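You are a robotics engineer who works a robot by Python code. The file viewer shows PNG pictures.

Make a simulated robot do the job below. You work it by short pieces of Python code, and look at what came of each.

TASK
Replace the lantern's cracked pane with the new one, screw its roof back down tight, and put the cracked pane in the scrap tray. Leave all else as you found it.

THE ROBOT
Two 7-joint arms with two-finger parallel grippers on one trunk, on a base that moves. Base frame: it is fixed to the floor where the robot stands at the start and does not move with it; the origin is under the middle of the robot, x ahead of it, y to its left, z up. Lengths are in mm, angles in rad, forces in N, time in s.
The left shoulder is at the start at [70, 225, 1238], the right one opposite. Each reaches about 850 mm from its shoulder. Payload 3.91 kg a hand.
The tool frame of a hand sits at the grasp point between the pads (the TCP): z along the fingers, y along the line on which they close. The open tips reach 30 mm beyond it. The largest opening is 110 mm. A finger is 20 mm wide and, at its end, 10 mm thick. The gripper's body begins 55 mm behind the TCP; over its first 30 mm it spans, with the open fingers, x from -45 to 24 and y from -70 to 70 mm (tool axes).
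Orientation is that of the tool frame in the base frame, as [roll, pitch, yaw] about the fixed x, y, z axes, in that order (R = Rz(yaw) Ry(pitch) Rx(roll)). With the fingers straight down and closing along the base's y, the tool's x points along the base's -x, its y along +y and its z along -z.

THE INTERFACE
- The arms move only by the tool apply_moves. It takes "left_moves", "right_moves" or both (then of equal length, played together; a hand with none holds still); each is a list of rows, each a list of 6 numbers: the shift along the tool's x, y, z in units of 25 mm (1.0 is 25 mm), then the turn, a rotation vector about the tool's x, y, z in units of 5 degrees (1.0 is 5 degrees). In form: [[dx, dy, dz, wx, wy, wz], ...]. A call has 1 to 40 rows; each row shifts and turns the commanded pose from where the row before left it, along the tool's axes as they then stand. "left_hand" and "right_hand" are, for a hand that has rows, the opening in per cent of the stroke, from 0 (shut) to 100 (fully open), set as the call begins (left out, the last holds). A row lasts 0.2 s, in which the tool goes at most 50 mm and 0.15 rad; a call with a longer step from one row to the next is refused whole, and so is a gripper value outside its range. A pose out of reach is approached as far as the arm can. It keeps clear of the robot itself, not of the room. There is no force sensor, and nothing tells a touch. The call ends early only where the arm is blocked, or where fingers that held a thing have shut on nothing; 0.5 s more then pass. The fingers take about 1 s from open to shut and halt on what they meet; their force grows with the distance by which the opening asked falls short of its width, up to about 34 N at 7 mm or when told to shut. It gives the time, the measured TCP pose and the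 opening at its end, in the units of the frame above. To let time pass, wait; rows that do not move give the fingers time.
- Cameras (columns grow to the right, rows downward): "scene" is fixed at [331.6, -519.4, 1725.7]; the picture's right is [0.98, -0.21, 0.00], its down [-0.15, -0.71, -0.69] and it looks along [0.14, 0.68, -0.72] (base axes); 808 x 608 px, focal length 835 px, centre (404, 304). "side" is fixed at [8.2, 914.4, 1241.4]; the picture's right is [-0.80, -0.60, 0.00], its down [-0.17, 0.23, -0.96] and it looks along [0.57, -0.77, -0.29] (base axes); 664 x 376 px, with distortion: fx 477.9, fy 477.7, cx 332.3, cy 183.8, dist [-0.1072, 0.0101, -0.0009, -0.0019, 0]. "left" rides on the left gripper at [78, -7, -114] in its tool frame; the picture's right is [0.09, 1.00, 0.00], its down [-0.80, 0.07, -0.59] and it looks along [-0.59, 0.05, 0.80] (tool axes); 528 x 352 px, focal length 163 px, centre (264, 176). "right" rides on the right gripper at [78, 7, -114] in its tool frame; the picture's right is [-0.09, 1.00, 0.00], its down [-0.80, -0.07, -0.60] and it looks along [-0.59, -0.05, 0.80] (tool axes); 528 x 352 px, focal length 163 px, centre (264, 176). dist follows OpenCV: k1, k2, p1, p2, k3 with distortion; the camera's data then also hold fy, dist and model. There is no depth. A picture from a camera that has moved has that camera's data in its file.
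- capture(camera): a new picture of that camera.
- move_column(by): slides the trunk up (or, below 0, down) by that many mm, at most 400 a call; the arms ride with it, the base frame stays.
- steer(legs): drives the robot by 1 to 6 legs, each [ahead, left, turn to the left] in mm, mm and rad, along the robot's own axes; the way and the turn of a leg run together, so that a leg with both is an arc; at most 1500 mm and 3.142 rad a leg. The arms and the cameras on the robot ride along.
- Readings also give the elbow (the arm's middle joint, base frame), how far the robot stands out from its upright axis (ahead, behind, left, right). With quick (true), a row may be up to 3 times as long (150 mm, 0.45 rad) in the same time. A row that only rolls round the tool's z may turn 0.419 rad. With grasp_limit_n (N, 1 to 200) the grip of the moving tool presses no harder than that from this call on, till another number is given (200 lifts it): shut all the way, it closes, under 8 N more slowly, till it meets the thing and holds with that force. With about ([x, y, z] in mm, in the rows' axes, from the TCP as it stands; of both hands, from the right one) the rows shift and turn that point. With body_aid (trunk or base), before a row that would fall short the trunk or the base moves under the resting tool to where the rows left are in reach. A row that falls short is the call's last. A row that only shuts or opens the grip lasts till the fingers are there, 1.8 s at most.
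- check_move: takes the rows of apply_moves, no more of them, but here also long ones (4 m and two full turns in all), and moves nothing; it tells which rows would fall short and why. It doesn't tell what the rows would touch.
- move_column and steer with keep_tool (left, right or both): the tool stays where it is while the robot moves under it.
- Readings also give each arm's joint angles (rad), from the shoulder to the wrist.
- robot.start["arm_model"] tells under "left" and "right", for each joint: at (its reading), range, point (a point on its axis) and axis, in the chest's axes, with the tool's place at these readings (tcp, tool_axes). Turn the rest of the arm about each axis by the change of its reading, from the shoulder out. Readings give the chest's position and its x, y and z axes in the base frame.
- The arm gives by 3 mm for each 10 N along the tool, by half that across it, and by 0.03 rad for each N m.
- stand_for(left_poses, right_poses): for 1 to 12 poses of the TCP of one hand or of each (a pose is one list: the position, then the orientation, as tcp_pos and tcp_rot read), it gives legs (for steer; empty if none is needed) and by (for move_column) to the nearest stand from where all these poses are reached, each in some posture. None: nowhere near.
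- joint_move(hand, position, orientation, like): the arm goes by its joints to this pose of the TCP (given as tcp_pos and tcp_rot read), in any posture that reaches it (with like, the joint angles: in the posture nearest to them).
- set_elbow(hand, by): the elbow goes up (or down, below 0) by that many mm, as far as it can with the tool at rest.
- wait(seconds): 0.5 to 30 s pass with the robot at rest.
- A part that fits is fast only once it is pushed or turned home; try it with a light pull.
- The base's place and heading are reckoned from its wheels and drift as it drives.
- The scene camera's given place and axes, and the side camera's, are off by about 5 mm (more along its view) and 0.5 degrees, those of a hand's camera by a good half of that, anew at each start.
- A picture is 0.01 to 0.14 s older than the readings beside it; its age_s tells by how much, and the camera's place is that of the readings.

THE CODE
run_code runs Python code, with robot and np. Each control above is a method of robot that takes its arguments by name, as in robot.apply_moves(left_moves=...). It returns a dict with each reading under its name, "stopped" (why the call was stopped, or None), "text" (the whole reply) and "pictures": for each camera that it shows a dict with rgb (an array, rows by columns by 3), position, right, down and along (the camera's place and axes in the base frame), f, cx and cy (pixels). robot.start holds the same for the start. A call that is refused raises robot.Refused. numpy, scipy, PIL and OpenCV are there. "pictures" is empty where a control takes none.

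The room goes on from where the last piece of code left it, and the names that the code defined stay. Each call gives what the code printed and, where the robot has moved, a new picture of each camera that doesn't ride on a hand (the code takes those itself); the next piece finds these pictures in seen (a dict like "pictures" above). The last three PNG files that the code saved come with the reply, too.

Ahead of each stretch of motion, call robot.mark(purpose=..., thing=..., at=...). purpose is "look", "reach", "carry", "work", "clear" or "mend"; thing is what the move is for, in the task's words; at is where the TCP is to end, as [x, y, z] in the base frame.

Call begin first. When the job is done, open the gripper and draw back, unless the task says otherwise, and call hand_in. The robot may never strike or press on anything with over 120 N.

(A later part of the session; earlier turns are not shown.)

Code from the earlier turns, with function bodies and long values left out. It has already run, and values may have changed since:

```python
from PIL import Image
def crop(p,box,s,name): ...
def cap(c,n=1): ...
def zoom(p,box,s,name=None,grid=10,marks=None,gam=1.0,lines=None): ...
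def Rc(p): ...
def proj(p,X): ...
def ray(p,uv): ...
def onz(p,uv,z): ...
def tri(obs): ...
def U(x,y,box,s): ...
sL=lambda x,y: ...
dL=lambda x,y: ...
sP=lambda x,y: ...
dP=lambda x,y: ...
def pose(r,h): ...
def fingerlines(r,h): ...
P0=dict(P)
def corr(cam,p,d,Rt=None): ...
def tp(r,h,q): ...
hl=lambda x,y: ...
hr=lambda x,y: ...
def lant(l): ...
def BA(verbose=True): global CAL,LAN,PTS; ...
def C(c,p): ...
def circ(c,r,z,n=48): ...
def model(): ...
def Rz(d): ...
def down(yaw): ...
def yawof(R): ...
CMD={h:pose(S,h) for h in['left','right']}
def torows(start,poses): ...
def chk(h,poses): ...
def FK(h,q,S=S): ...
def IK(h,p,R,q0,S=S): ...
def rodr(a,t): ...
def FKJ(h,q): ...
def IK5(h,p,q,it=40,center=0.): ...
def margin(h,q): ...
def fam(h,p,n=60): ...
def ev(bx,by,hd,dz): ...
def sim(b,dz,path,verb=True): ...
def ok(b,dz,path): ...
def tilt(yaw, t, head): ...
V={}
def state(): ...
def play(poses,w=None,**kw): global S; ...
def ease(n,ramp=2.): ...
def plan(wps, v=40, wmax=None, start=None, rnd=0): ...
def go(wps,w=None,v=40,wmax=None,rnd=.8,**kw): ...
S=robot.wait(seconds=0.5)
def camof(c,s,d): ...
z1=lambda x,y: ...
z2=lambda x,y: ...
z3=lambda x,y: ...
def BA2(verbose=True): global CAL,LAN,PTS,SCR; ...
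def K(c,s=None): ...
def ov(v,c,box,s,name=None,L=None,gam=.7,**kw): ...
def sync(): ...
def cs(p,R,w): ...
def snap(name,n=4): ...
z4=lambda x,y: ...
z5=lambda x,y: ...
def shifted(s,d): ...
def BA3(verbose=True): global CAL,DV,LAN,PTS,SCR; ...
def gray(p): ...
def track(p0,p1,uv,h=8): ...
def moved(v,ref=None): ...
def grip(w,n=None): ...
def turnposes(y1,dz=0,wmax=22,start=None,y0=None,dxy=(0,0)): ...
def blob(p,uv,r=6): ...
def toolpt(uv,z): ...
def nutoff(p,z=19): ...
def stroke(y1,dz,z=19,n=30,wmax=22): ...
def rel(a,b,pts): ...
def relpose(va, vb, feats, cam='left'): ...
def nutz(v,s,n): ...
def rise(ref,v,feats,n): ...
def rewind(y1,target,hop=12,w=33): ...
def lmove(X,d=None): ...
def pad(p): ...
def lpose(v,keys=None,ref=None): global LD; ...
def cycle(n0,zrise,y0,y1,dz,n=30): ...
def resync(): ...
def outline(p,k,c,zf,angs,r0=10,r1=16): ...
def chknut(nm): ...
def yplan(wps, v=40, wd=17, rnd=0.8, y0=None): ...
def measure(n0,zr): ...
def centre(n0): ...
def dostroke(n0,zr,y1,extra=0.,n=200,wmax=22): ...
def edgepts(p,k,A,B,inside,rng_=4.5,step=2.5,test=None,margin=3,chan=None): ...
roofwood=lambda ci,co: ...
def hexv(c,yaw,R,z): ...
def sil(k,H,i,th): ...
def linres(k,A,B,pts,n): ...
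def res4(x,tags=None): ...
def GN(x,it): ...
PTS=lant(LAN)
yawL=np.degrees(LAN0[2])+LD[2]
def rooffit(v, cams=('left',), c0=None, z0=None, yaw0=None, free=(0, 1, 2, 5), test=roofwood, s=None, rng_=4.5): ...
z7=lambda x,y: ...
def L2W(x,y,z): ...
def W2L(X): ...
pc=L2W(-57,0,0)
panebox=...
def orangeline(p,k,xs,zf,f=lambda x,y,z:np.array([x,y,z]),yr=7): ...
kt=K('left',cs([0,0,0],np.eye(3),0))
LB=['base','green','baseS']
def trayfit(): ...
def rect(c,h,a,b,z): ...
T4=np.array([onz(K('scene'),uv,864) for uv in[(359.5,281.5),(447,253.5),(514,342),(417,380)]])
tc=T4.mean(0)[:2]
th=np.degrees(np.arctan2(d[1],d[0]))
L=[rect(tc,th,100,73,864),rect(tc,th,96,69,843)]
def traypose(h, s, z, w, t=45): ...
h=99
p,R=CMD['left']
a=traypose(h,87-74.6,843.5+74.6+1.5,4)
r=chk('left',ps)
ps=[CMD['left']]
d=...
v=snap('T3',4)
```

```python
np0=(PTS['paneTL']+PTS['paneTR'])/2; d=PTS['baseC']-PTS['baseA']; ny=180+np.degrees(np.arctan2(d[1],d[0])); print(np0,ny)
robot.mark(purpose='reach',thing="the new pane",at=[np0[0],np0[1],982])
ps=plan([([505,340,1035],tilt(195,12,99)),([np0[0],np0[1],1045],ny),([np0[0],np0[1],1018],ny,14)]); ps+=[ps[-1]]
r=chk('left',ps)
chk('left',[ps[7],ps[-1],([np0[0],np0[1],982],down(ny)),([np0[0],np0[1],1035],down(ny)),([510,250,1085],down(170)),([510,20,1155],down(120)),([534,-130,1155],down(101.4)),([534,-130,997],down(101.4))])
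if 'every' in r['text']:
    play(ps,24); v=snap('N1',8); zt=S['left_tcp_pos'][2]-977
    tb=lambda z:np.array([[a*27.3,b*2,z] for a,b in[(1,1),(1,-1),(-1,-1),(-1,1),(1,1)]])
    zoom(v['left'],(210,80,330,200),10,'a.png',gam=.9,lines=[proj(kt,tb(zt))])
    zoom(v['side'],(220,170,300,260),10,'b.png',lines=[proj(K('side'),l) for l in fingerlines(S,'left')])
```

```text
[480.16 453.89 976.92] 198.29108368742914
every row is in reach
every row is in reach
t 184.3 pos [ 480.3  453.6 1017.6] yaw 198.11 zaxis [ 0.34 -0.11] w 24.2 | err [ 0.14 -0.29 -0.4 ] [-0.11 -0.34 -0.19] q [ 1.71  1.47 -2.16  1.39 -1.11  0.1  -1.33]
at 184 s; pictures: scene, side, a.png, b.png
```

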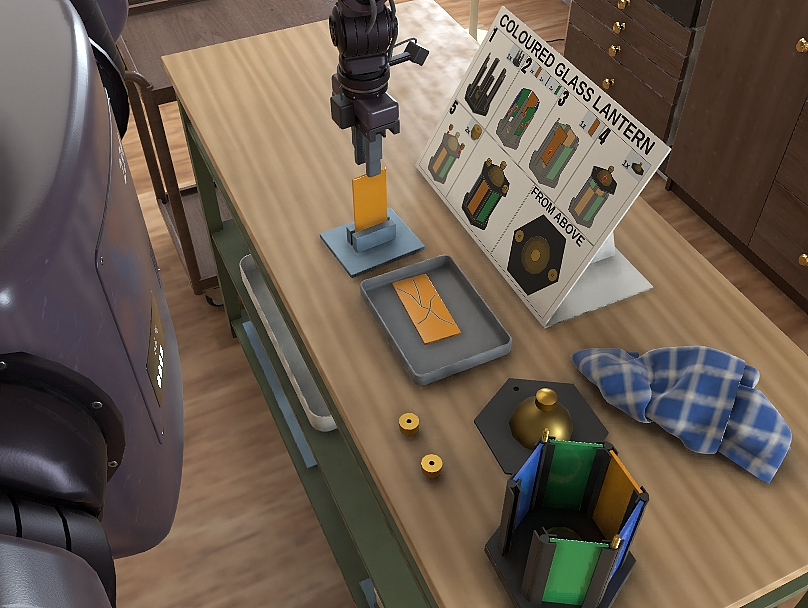

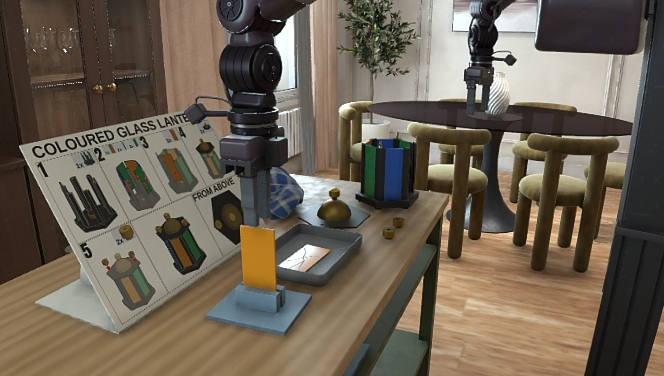

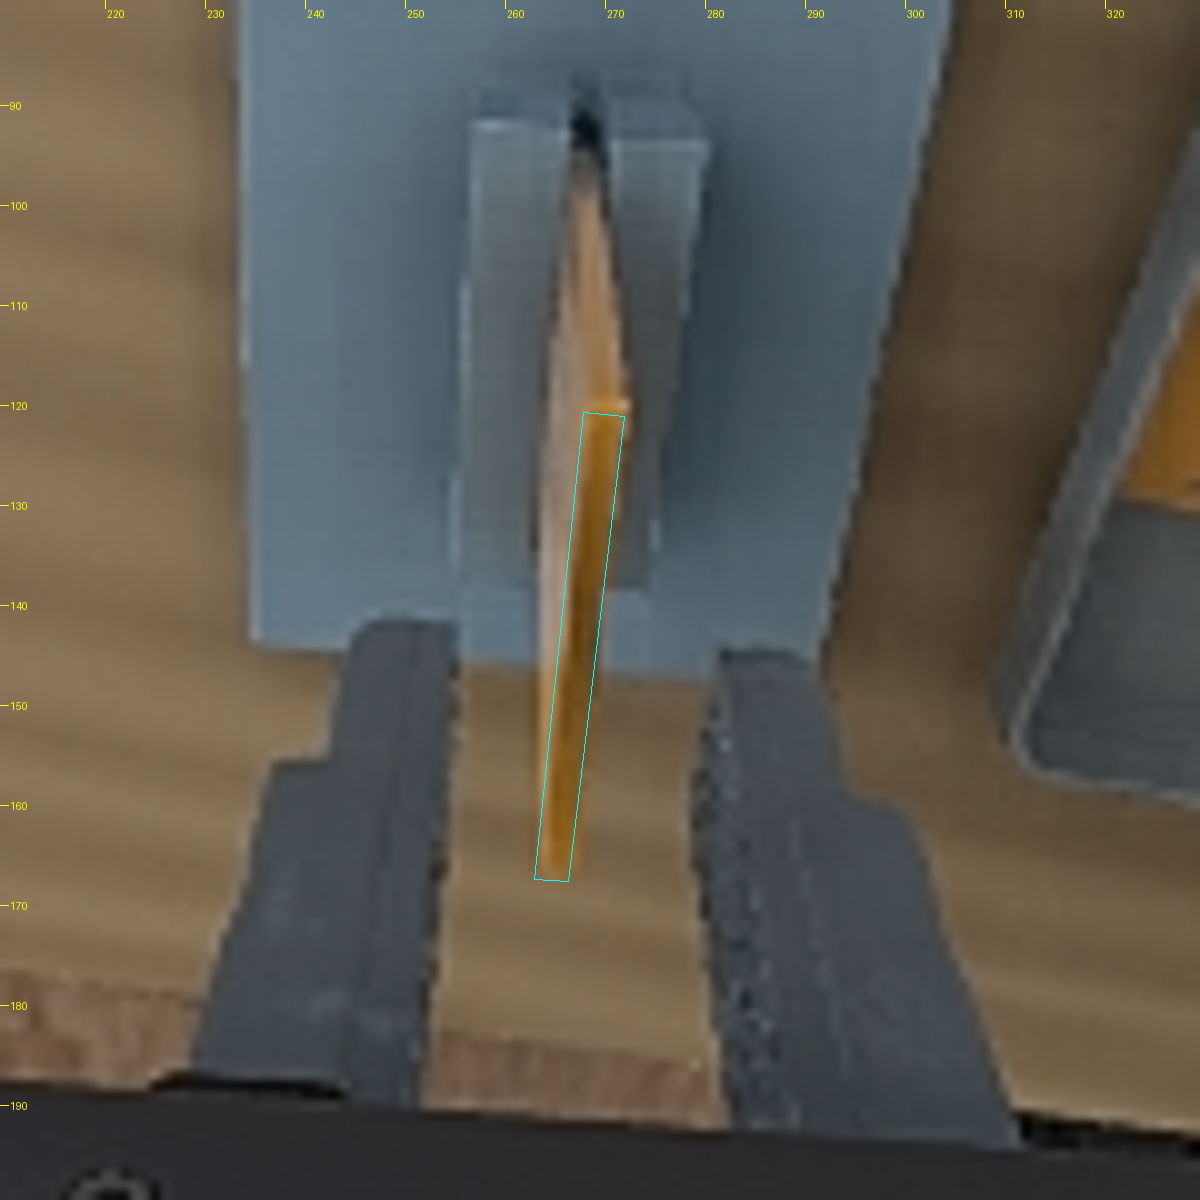

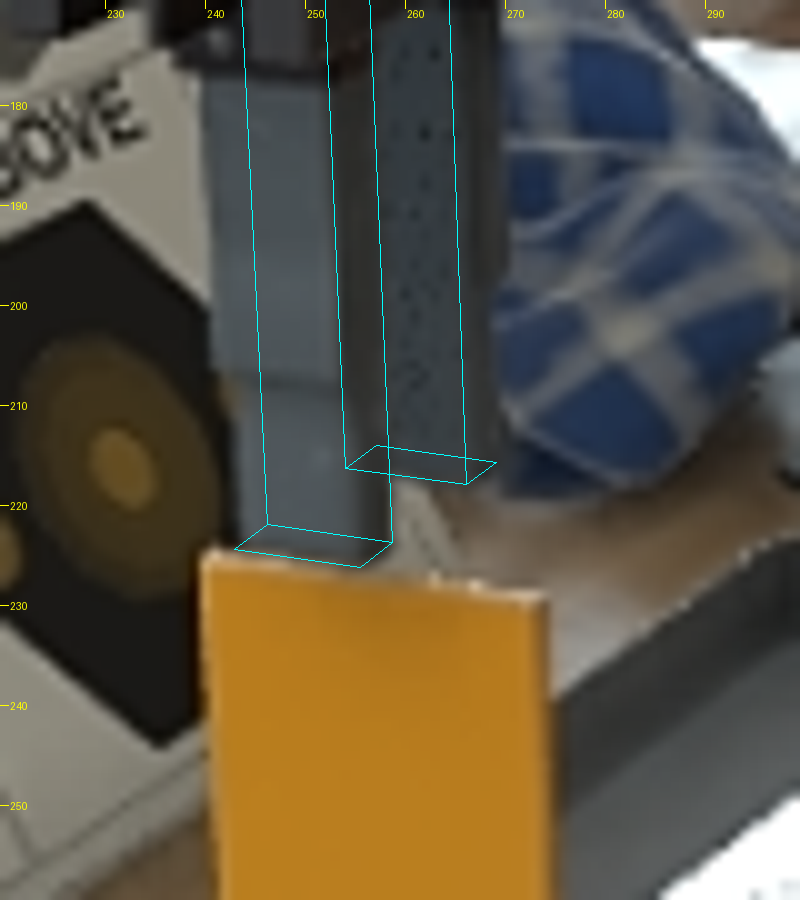

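```python
p,R=CMD['left']; q=p+R@np.array([1.1,.4,0]); q[2]=982.5
go([(q,R)],w=18,v=14)
v=snap('N2',6); zt=S['left_tcp_pos'][2]-977
a=zoom(v['left'],(235,85,305,195),8,gam=.8,lines=[proj(kt,tb(zt))])
ol=orangeline(v['left'],kt,[-20,-10,0,10,20],zt); oy=ol[:,1:3].mean(); print(ol,oy)
assert abs(oy)<3
if abs(oy)>1: play([(q+R@np.array([0,oy,0]),R)]*2)
grip(0,24)
robot.mark(purpose='carry',thing="the new pane, into the lantern's empty slot",at=[534,-130,997])
p,R=CMD['left']; play([(p+[0,0,z],R) for z in(2,8,16,25,35,45,50)])
v=snap('N3',8); b=zoom(v['left'],(235,85,305,195),8,gam=.8,lines=[proj(kt,tb(zt)),proj(kt,tb(zt+130))])
Image.fromarray(np.hstack([a,b,zoom(V['T1']['left'],(235,85,305,195),8,gam=.8)])).save('a.png')
pb=np.array([tp(S,'left',q) for q in[(27.3,0,5.5),(27.3,0,135.5),(-27.3,0,135.5),(-27.3,0,5.5),(27.3,0,5.5)]])
ov(v,'side',(200,160,320,340),6,'b.png',[pb])
```

```text
t 185.7 pos [480.9 454.9 980.3] yaw 198.45 zaxis [ 0.1  -0.12] w 18.0 | err [-0.43  1.05 -2.2 ] [-0.12 -0.1   0.16] q [ 1.56  1.41 -2.15  1.33 -1.    0.13 -1.3 ] 
[[-20.    -2.1    1.3   91.24]
 [-10.    -4.     1.8   66.39]
 [  0.    -7.     5.    58.12]
 [ 10.    -2.1    0.5   84.11]
 [ 20.    -2.2    0.8   96.76]] -0.800000000000022
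t 187.2 pos [481.4 454.5 980.6] yaw 198.51 zaxis [-0.07  0.01] w 3.5 | err [ 0.07  0.65 -1.9 ] [0.01 0.07 0.22] q [ 1.56  1.4  -2.14  1.33 -1.    0.13 -1.29] 
t 189.1 pos [ 482.2  455.8 1031.6] yaw 198.51 zaxis [-0.07  0.01] w 3.7 | err [ 0.87  1.95 -0.9 ] [0.01 0.07 0.22] q [ 1.67  1.48 -2.06  1.39 -1.18  0.07 -1.34]
at 189 s; pictures: scene, side, a.png, b.png
```

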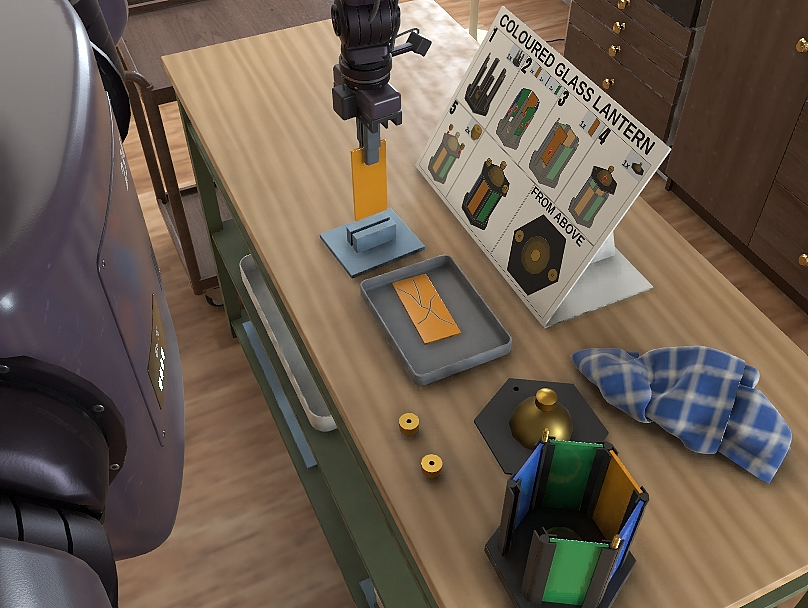

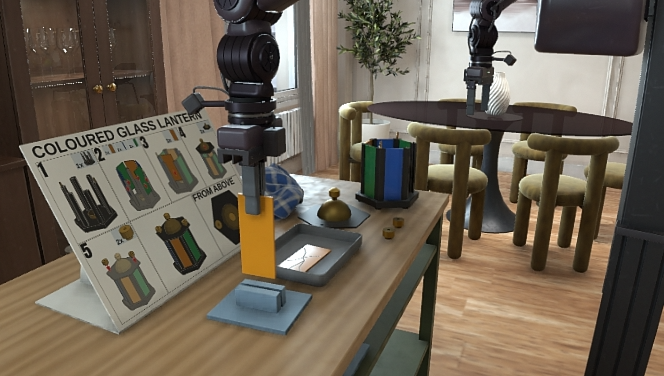

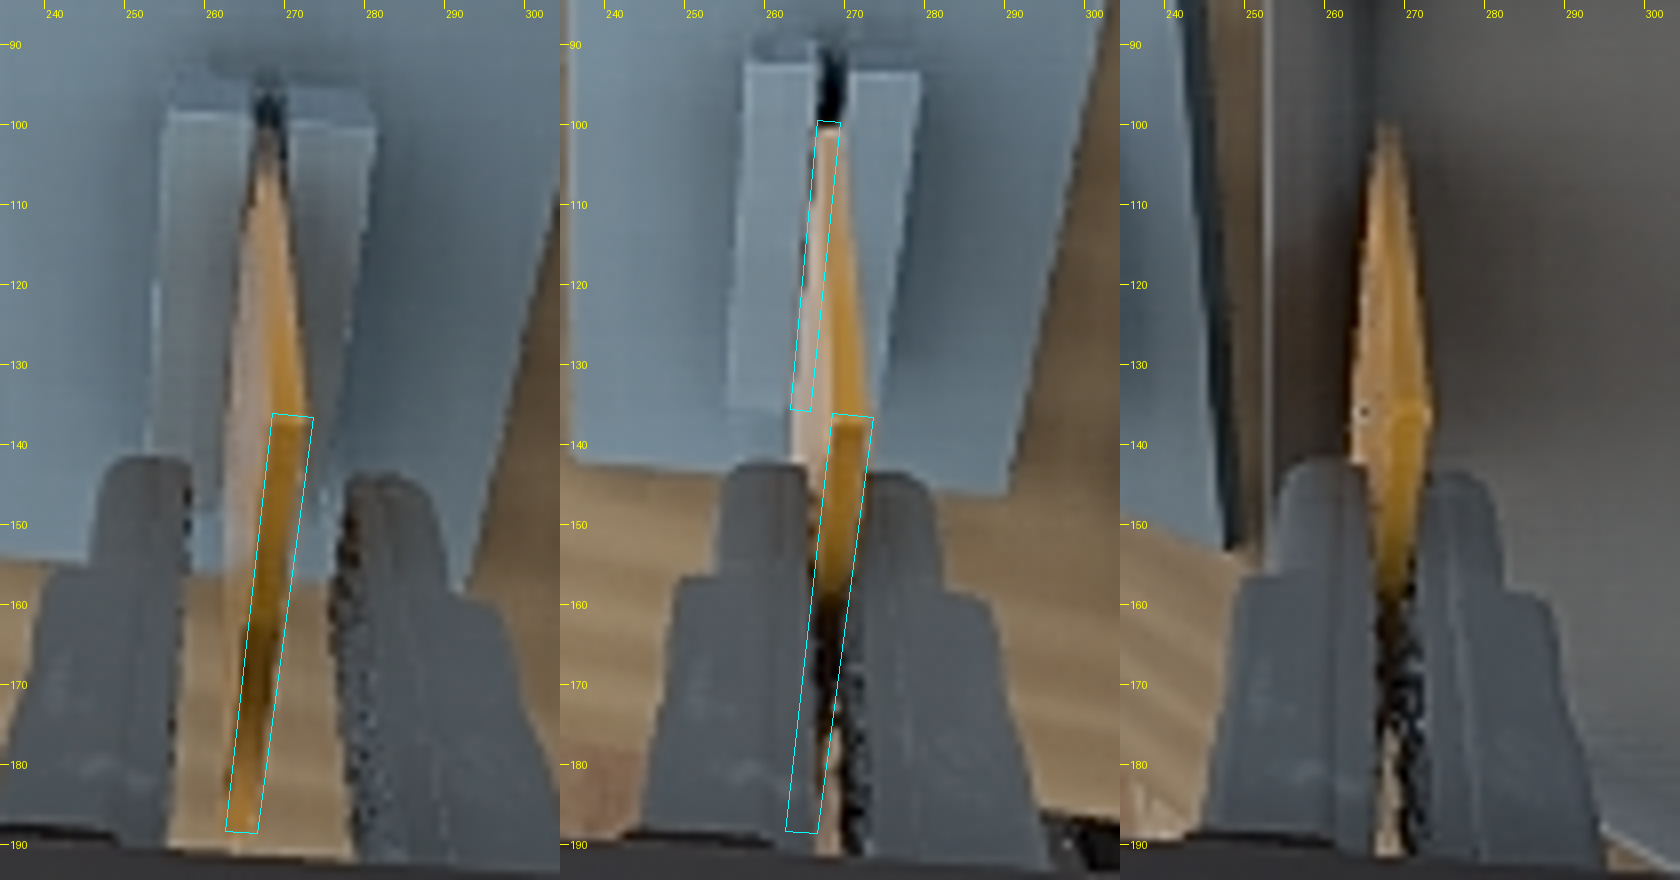

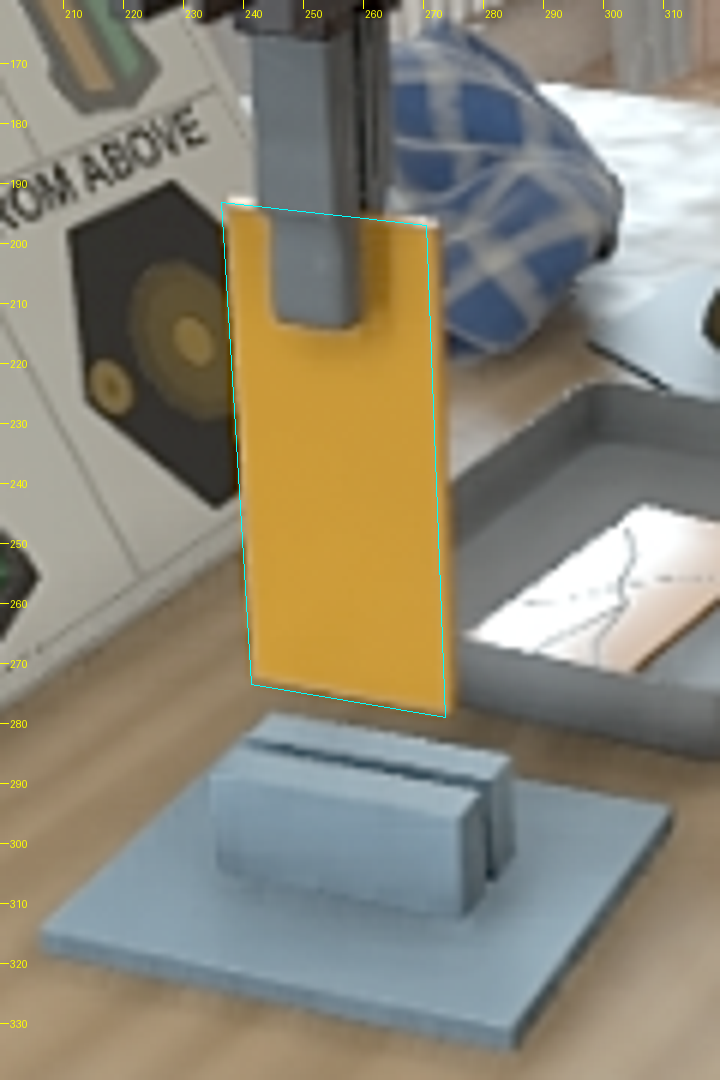

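```python
Rp=down(90+yawL); sl=pc+Rp@np.array([.6,0,0])
ps=plan([([505,270,1095],172),([508,20,1156],120),([sl[0],sl[1],1156],Rp),([sl[0],sl[1],1131],Rp,10)],rnd=.6); ps+=[ps[-1]]
r=chk('left',ps)
def slotview(v,nm='a.png'):
    Image.fromarray(np.hstack([zoom(q['left'],(248,80,288,140),16,gam=.6,grid=5) for q in(V['P5'],v)])).save('a.png')
    s=v['R']; bb=np.array([tp(s,'left',(a*27.3-.6,b*2,133.6)) for a,b in[(1,1),(1,-1),(-1,-1),(-1,1),(1,1)]]); print('bottom in lantern frame',W2L(bb[:4].mean(0)))
    Image.fromarray(np.hstack([ov(V['P5'],'scene',(495,465,560,555),12),ov(v,'scene',(495,465,560,555),12,None,[panebox(w=54.6,z=bb[0,2])])])).save('b.png')
if 'every' in r['text']:
    play(ps); v=snap('I1',8); lpose(v,LB); LD=np.array([1.05,-.25,.95]); slotview(v)
```

```text
every row is in reach
t 194.0 pos [ 535.  -129.3 1129.5] yaw 101.62 zaxis [-0.1   0.04] w 3.7 | err [ 0.88  1.3  -1.5 ] [0.04 0.1  0.22] q [ 1.87  0.18 -1.95  1.76 -1.2   0.23 -1.38] 
lantern [ 1.35 -0.39  0.9 ] ['base', 'green', 'baseS'] [0.38 0.1  0.05]
bottom in lantern frame [-56.09   1.24 995.9 ]
at 194 s; pictures: scene, side, a.png, b.png
```

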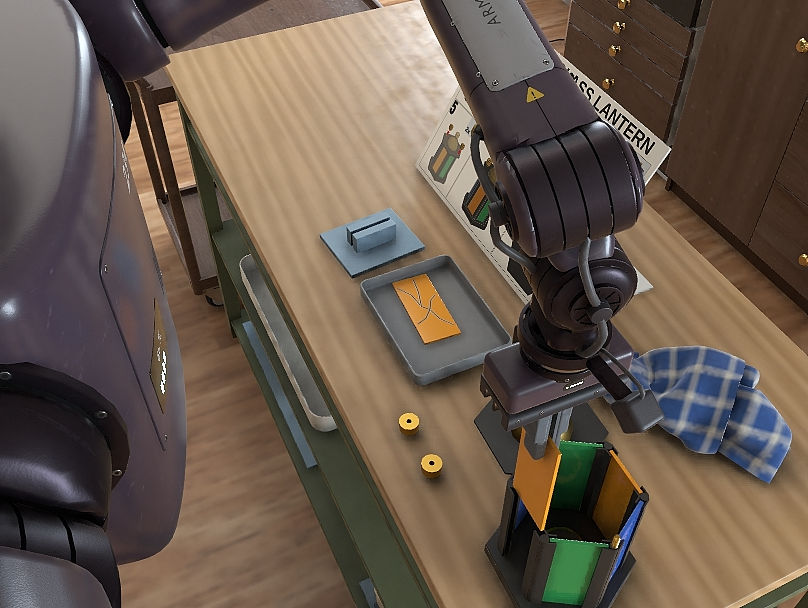

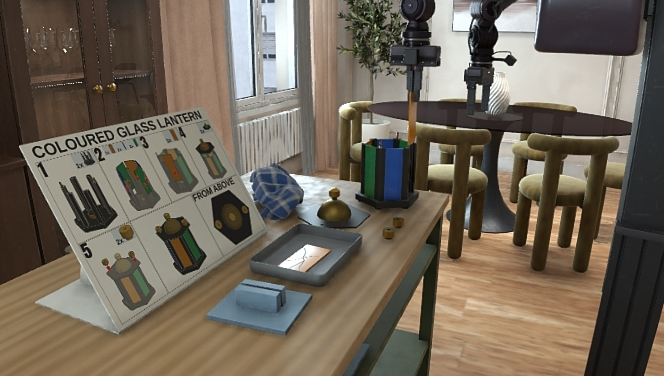

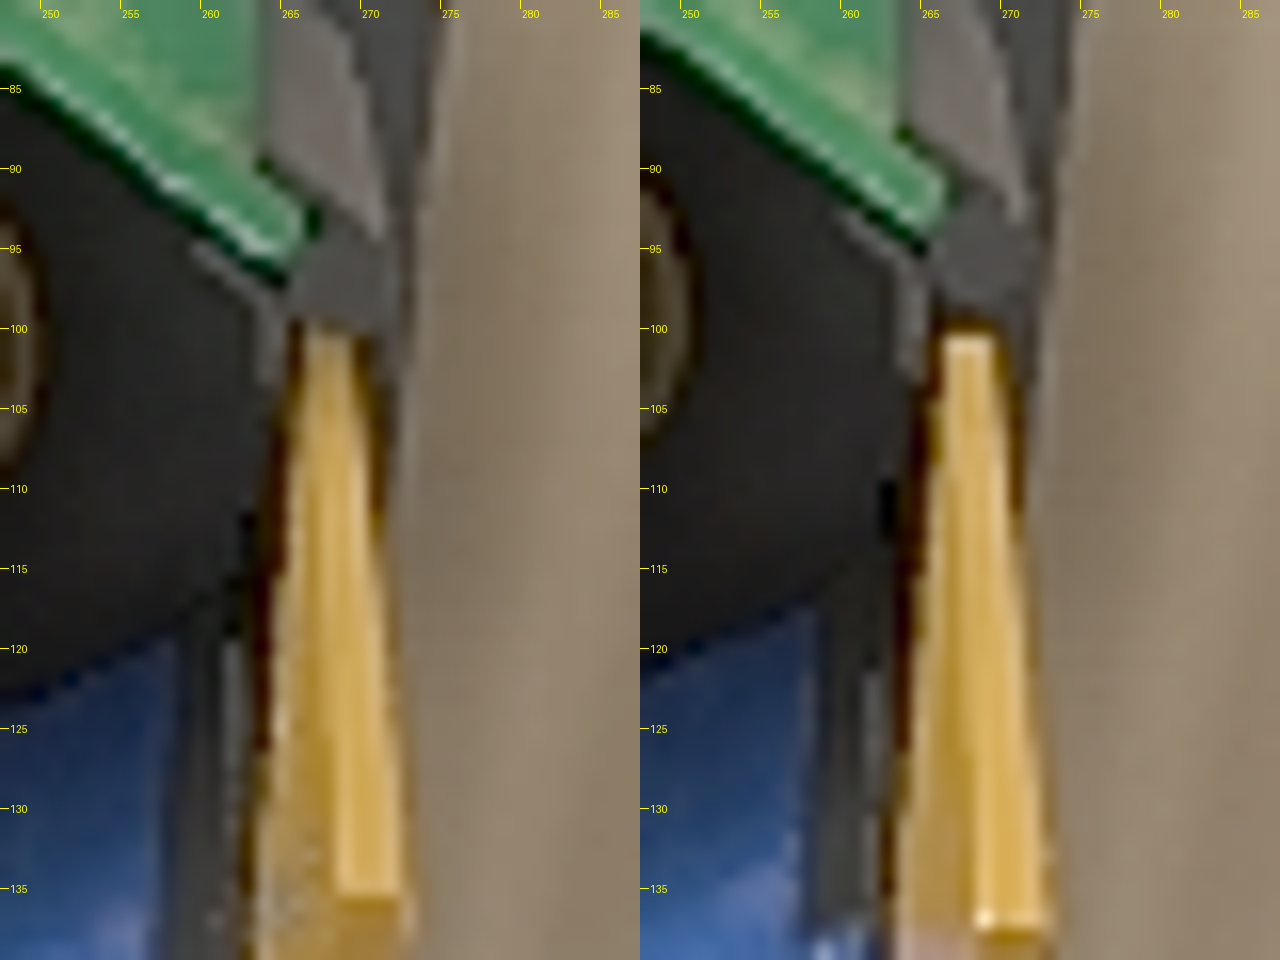

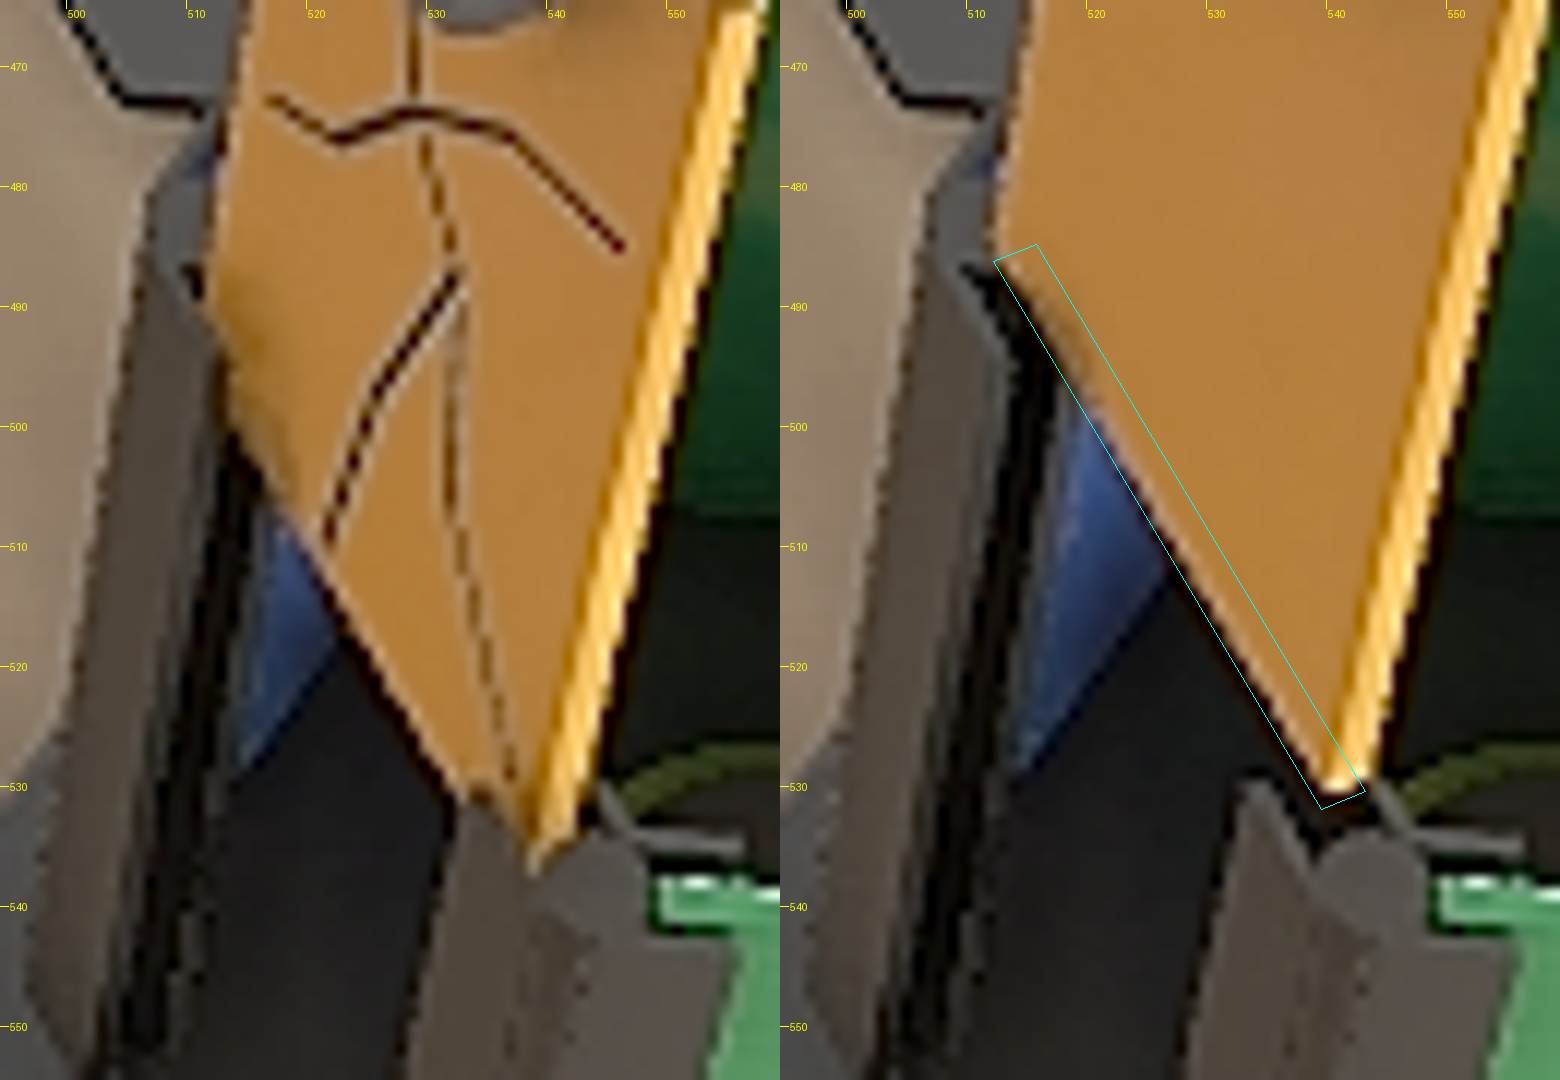

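```python
p,R=CMD['left']; dl=Rz(yawL)@np.array([-.1,-.9,0]); z0=S['left_tcp_pos'][2]
play([(p+dl+[0,0,-z],R) for z in(1,2.5,4.5,6.5,8,8)])
v=snap('I2',8); lpose(v,LB); LD=np.array([1.05,-.25,.95]); slotview(v); print(S['left_tcp_pos'][2]-z0)
```

```text
t 195.3 pos [ 533.3 -130.4 1124.2] yaw 101.62 zaxis [-0.1   0.04] w 3.7 | err [-0.9   1.11  1.2 ] [0.04 0.1  0.22] q [ 1.86  0.17 -1.96  1.75 -1.19  0.22 -1.38] 
lantern [ 1.34 -0.39  0.9 ] ['base', 'green', 'baseS'] [0.37 0.12 0.05]
bottom in lantern frame [-57.98   0.49 990.6 ]
-5.2999999999999545
at 195 s; pictures: scene, side, a.png, b.png
```

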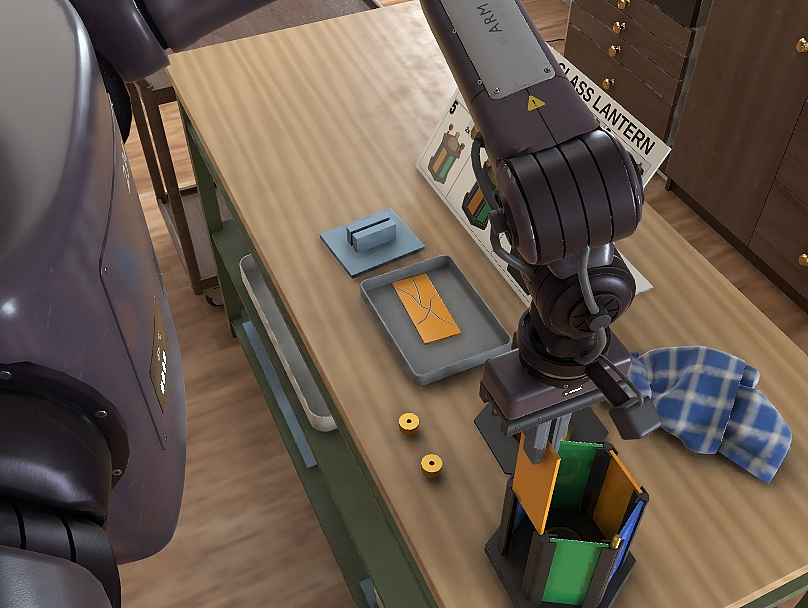

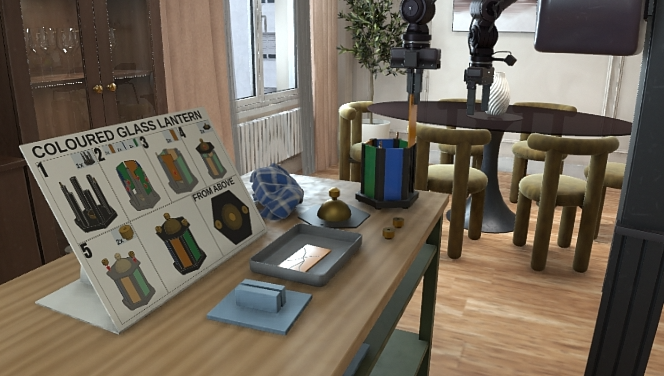

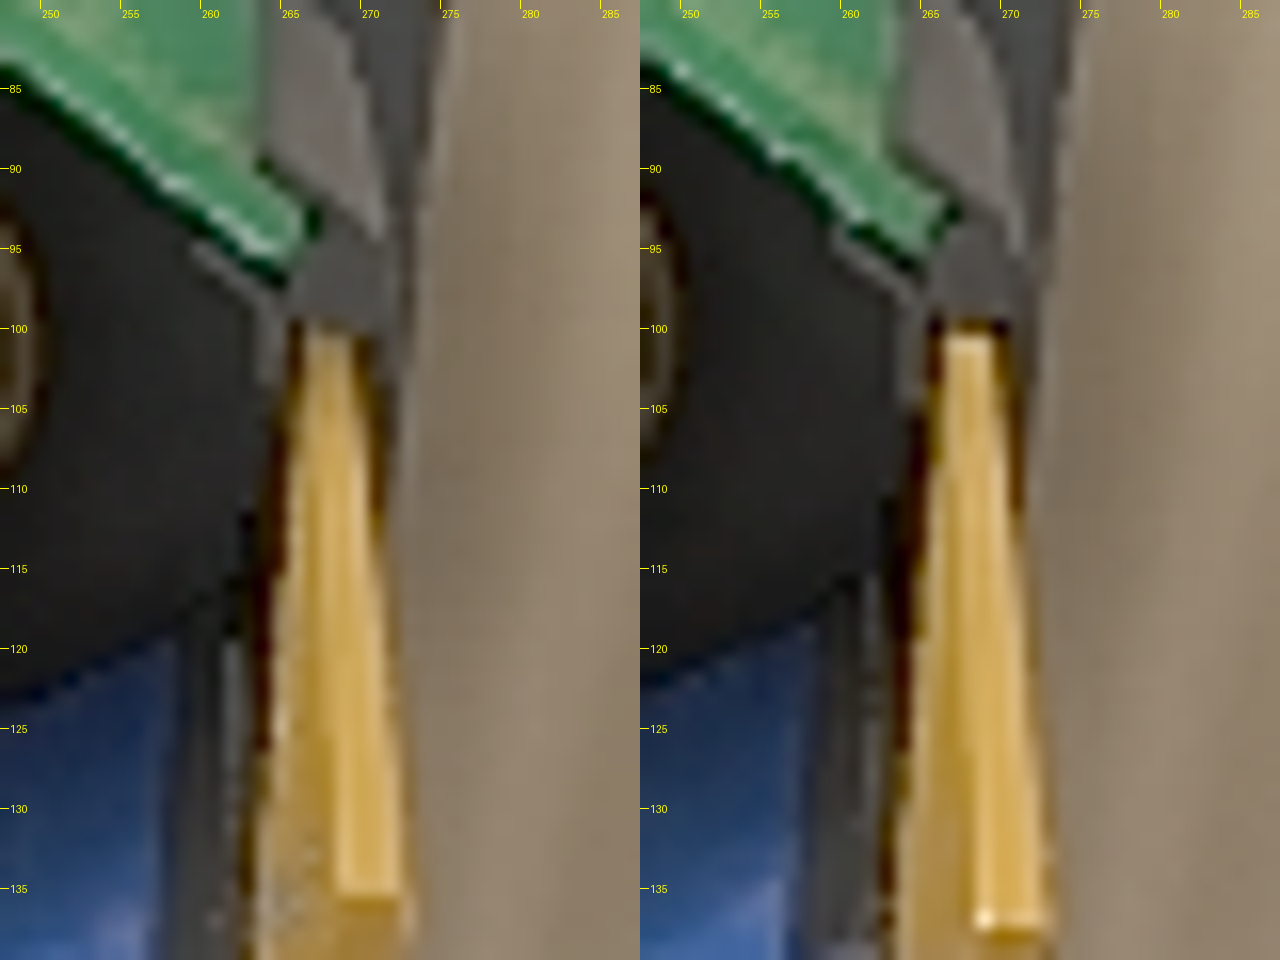

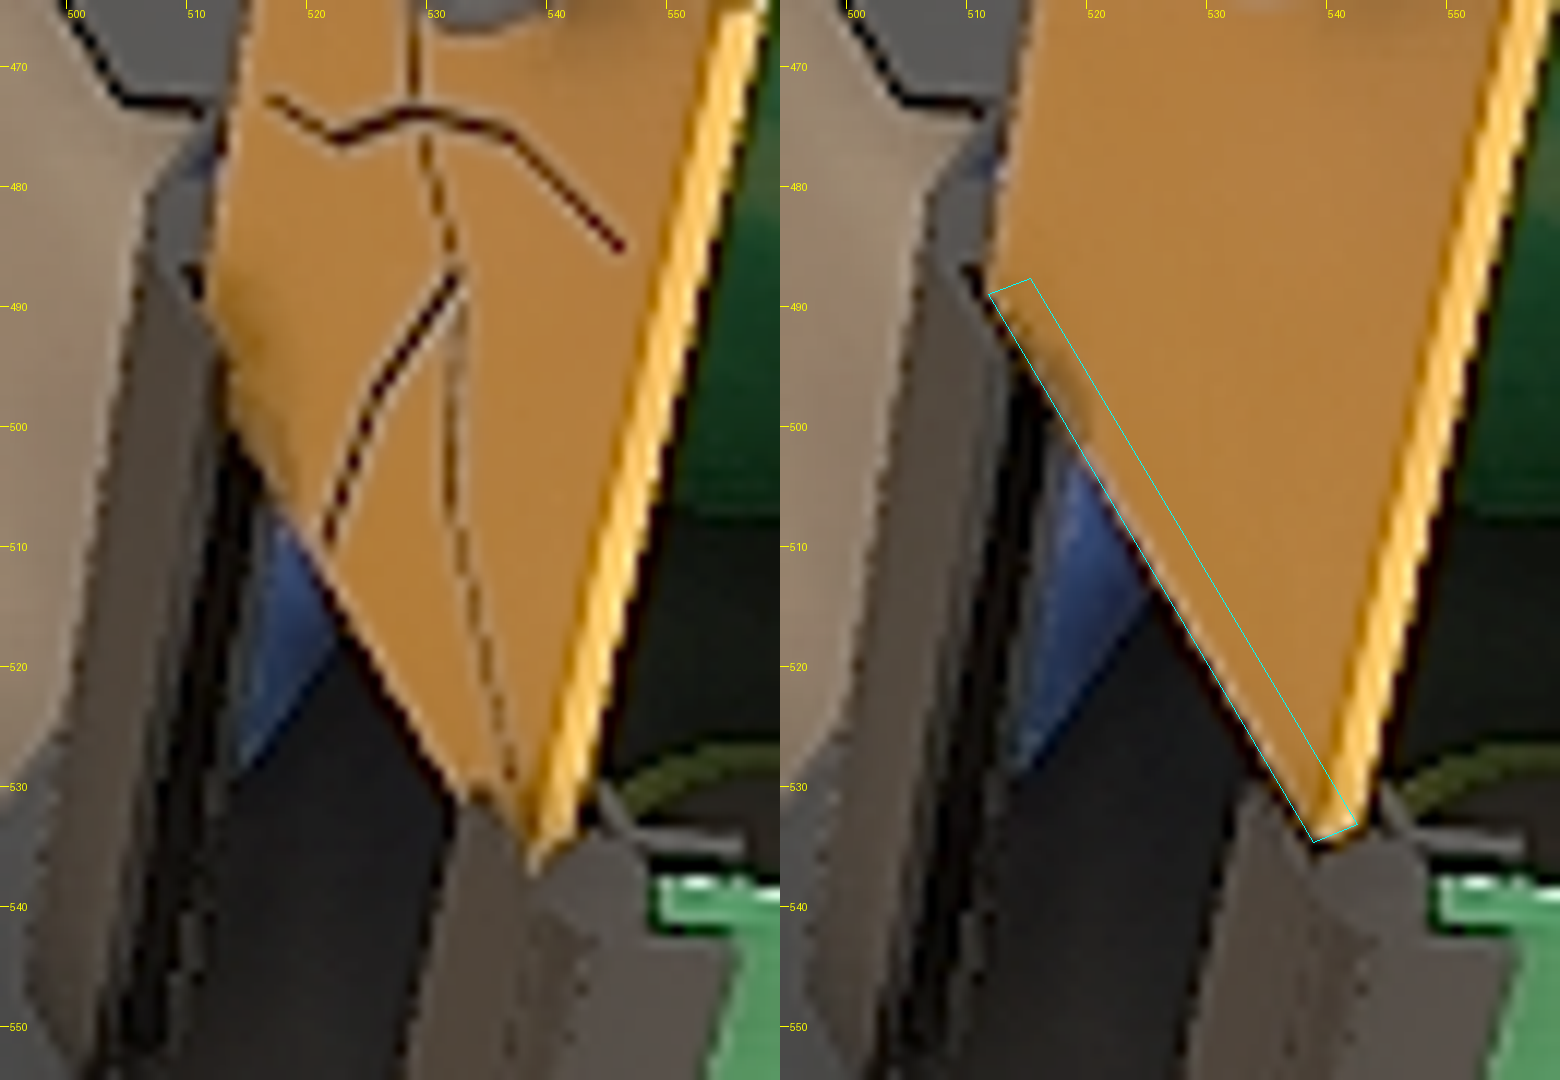

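```python
p,R=CMD['left']; z0=S['left_tcp_pos'][2]
play([(p+[0,0,-z],R) for z in(1.5,3,4,4)])
v=snap('I3',8); slotview(v); print(S['left_tcp_pos'][2]-z0, track(V['I2']['scene'],v['scene'],(559,461),5),track(V['I1']['scene'],V['I2']['scene'],(560,457),5))
```

```text
t 196.3 pos [ 535.2 -130.5 1118.6] yaw 101.62 zaxis [-0.16  0.03] w 3.7 | err [ 1.    1.01 -0.4 ] [0.03 0.16 0.22] q [ 1.85  0.17 -1.96  1.74 -1.18  0.21 -1.39] 
bottom in lantern frame [-56.27   0.02 985.  ]
-5.600000000000136 [0.05 2.99 0.98] [-0.98  4.9   0.99]
at 196 s; pictures: scene, side, a.png, b.png
```

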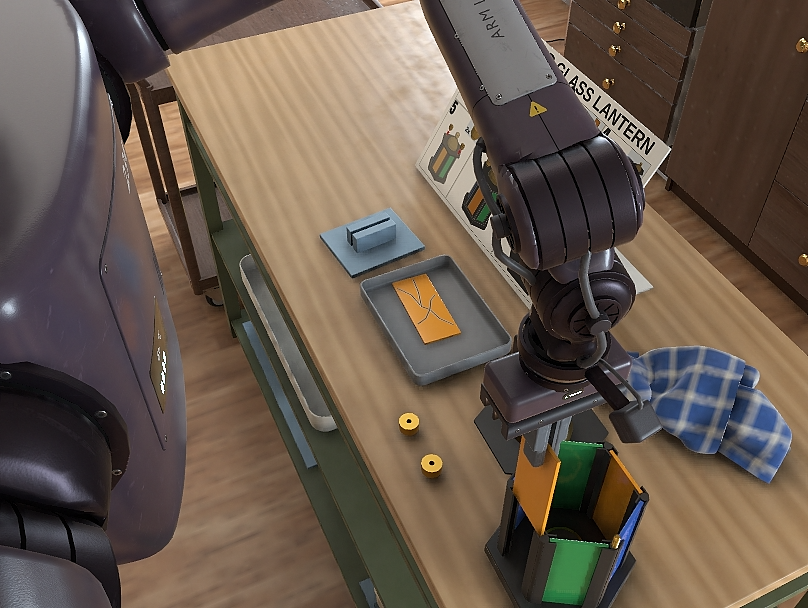

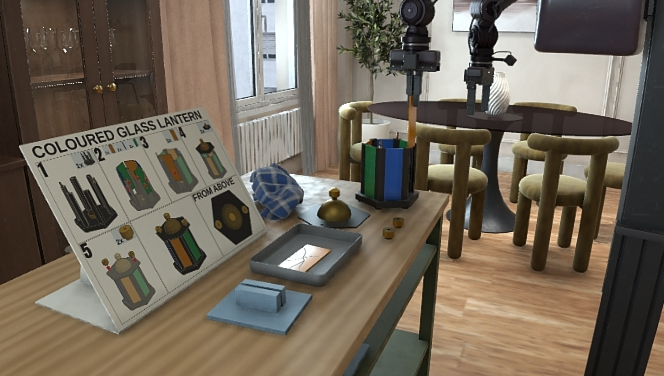

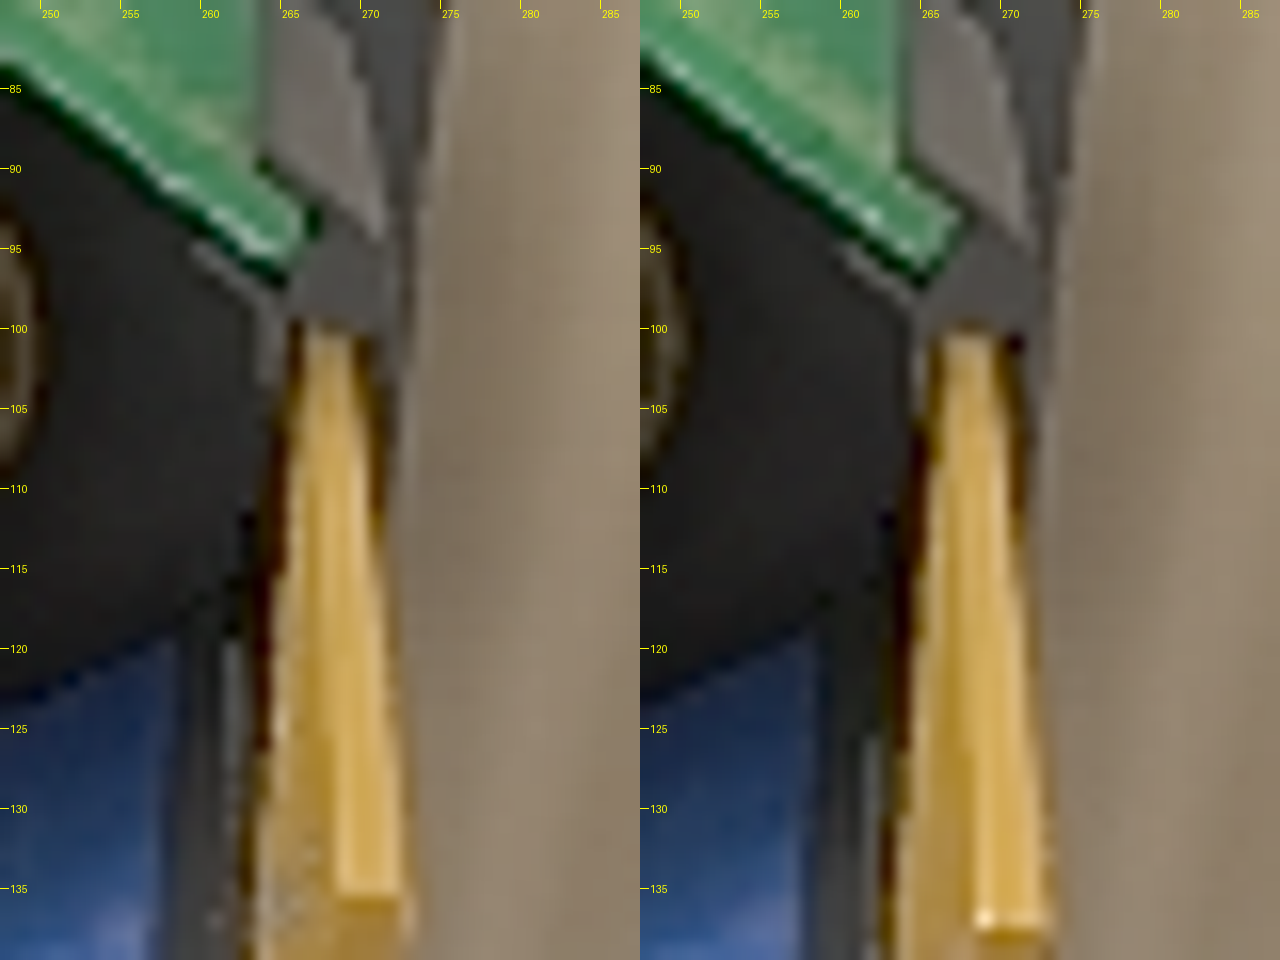

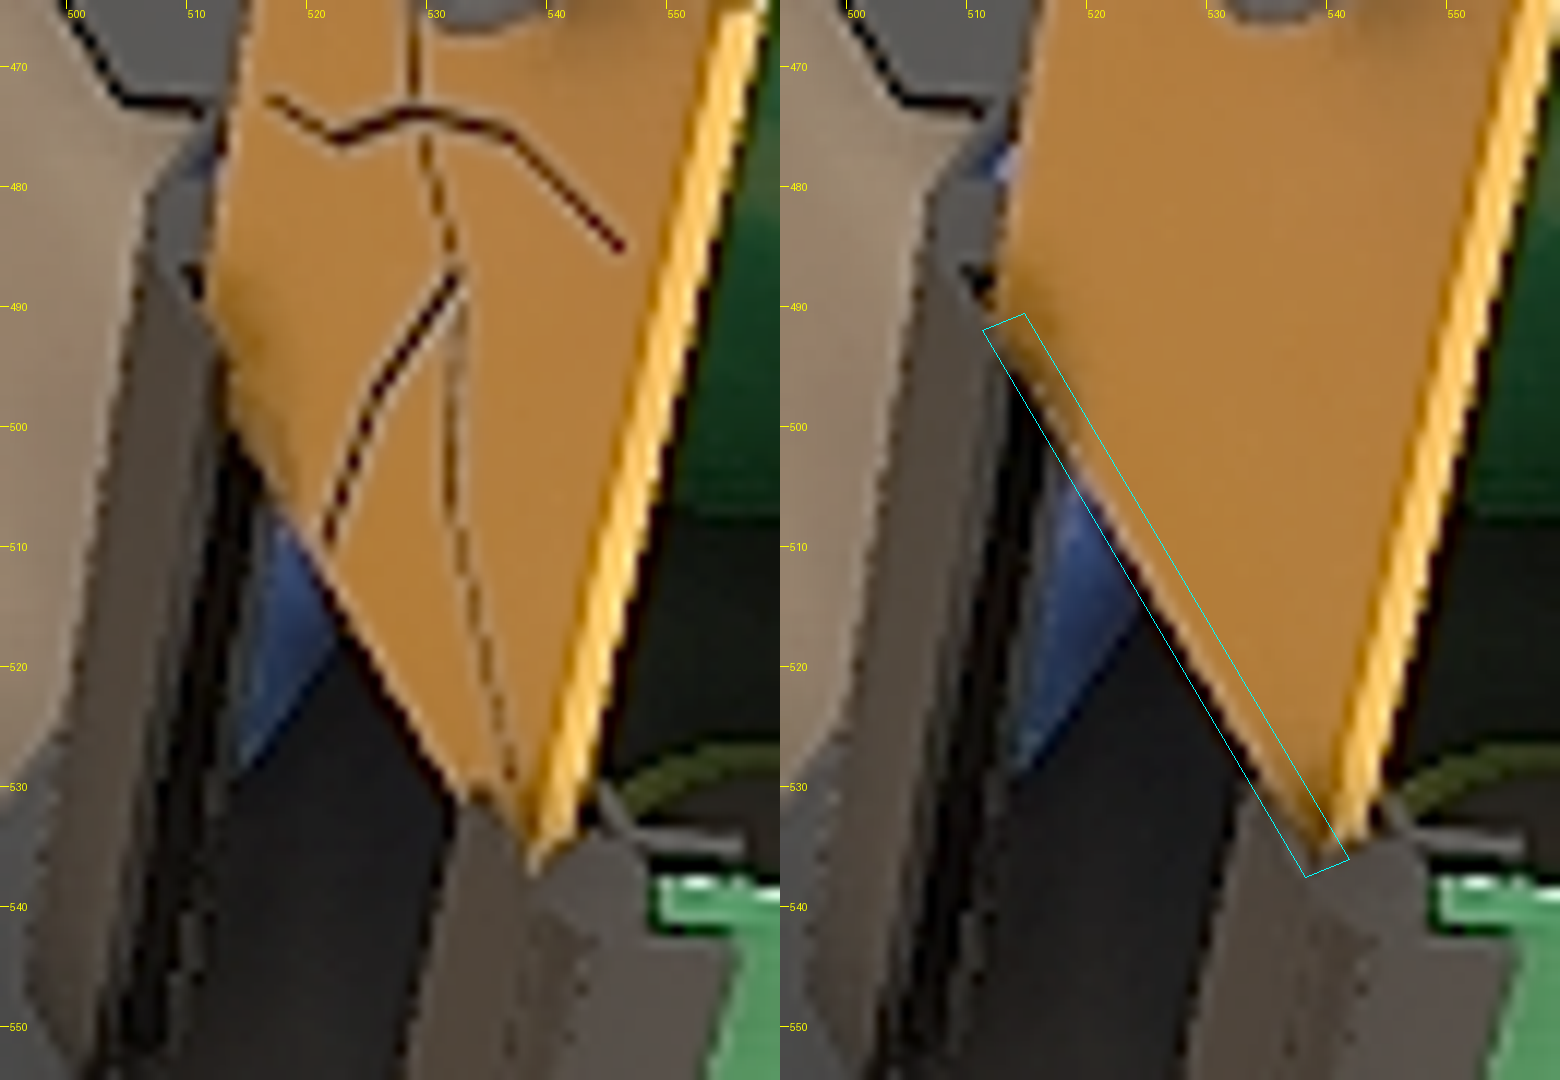

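```python
p,R=CMD['left']; m=(p+sl)/2
go([([m[0]-.2,m[1],1105],R,7),([m[0]-.2,m[1],1060],R,12)])
v=snap('I4',4); tr=track(V['I3']['left'],v['left'],(270,139),3); print(tr); lpose(v,LB)
assert abs(S['left_tcp_pos'][2]-1060)<3.5 and abs(tr[1])<1.2
go([([sl[0],sl[1],1003],R,12),([sl[0],sl[1],993.5],R,4)])
v=snap('I5',8); lpose(v,LB); LD=np.array([1.05,-.25,.95])
Image.fromarray(np.hstack([zoom(V[k]['left'],(235,100,305,170),10,gam=.7) for k in('P3','I5')])).save('a.png')
Image.fromarray(np.hstack([ov(V[k],'scene',(480,490,570,608),8) for k in('P2','I5')])).save('b.png')
```

```text
t 198.2 pos [ 532.3 -130.  1058.7] yaw 101.56 zaxis [-0.08 -0.07] w 3.7 | err [-1.66  1.05 -1.3 ] [-0.07  0.08  0.16] q [ 1.74  0.14 -2.04  1.69 -1.1   0.11 -1.41] 
[0.23 0.07 0.93]
lantern [ 1.35 -0.38  0.91] ['base', 'green', 'baseS'] [0.36 0.12 0.04]
t 200.2 pos [ 533.8 -130.4  994.6] yaw 101.56 zaxis [-0.16  0.03] w 3.7 | err [-0.32  0.2   1.1 ] [0.03 0.16 0.16] q [ 1.61  0.09 -2.13  1.57 -1.02  0.04 -1.47] 
lantern [ 1.35 -0.39  0.91] ['base', 'green', 'baseS'] [0.36 0.13 0.04]
at 200 s; pictures: scene, side, a.png, b.png
```

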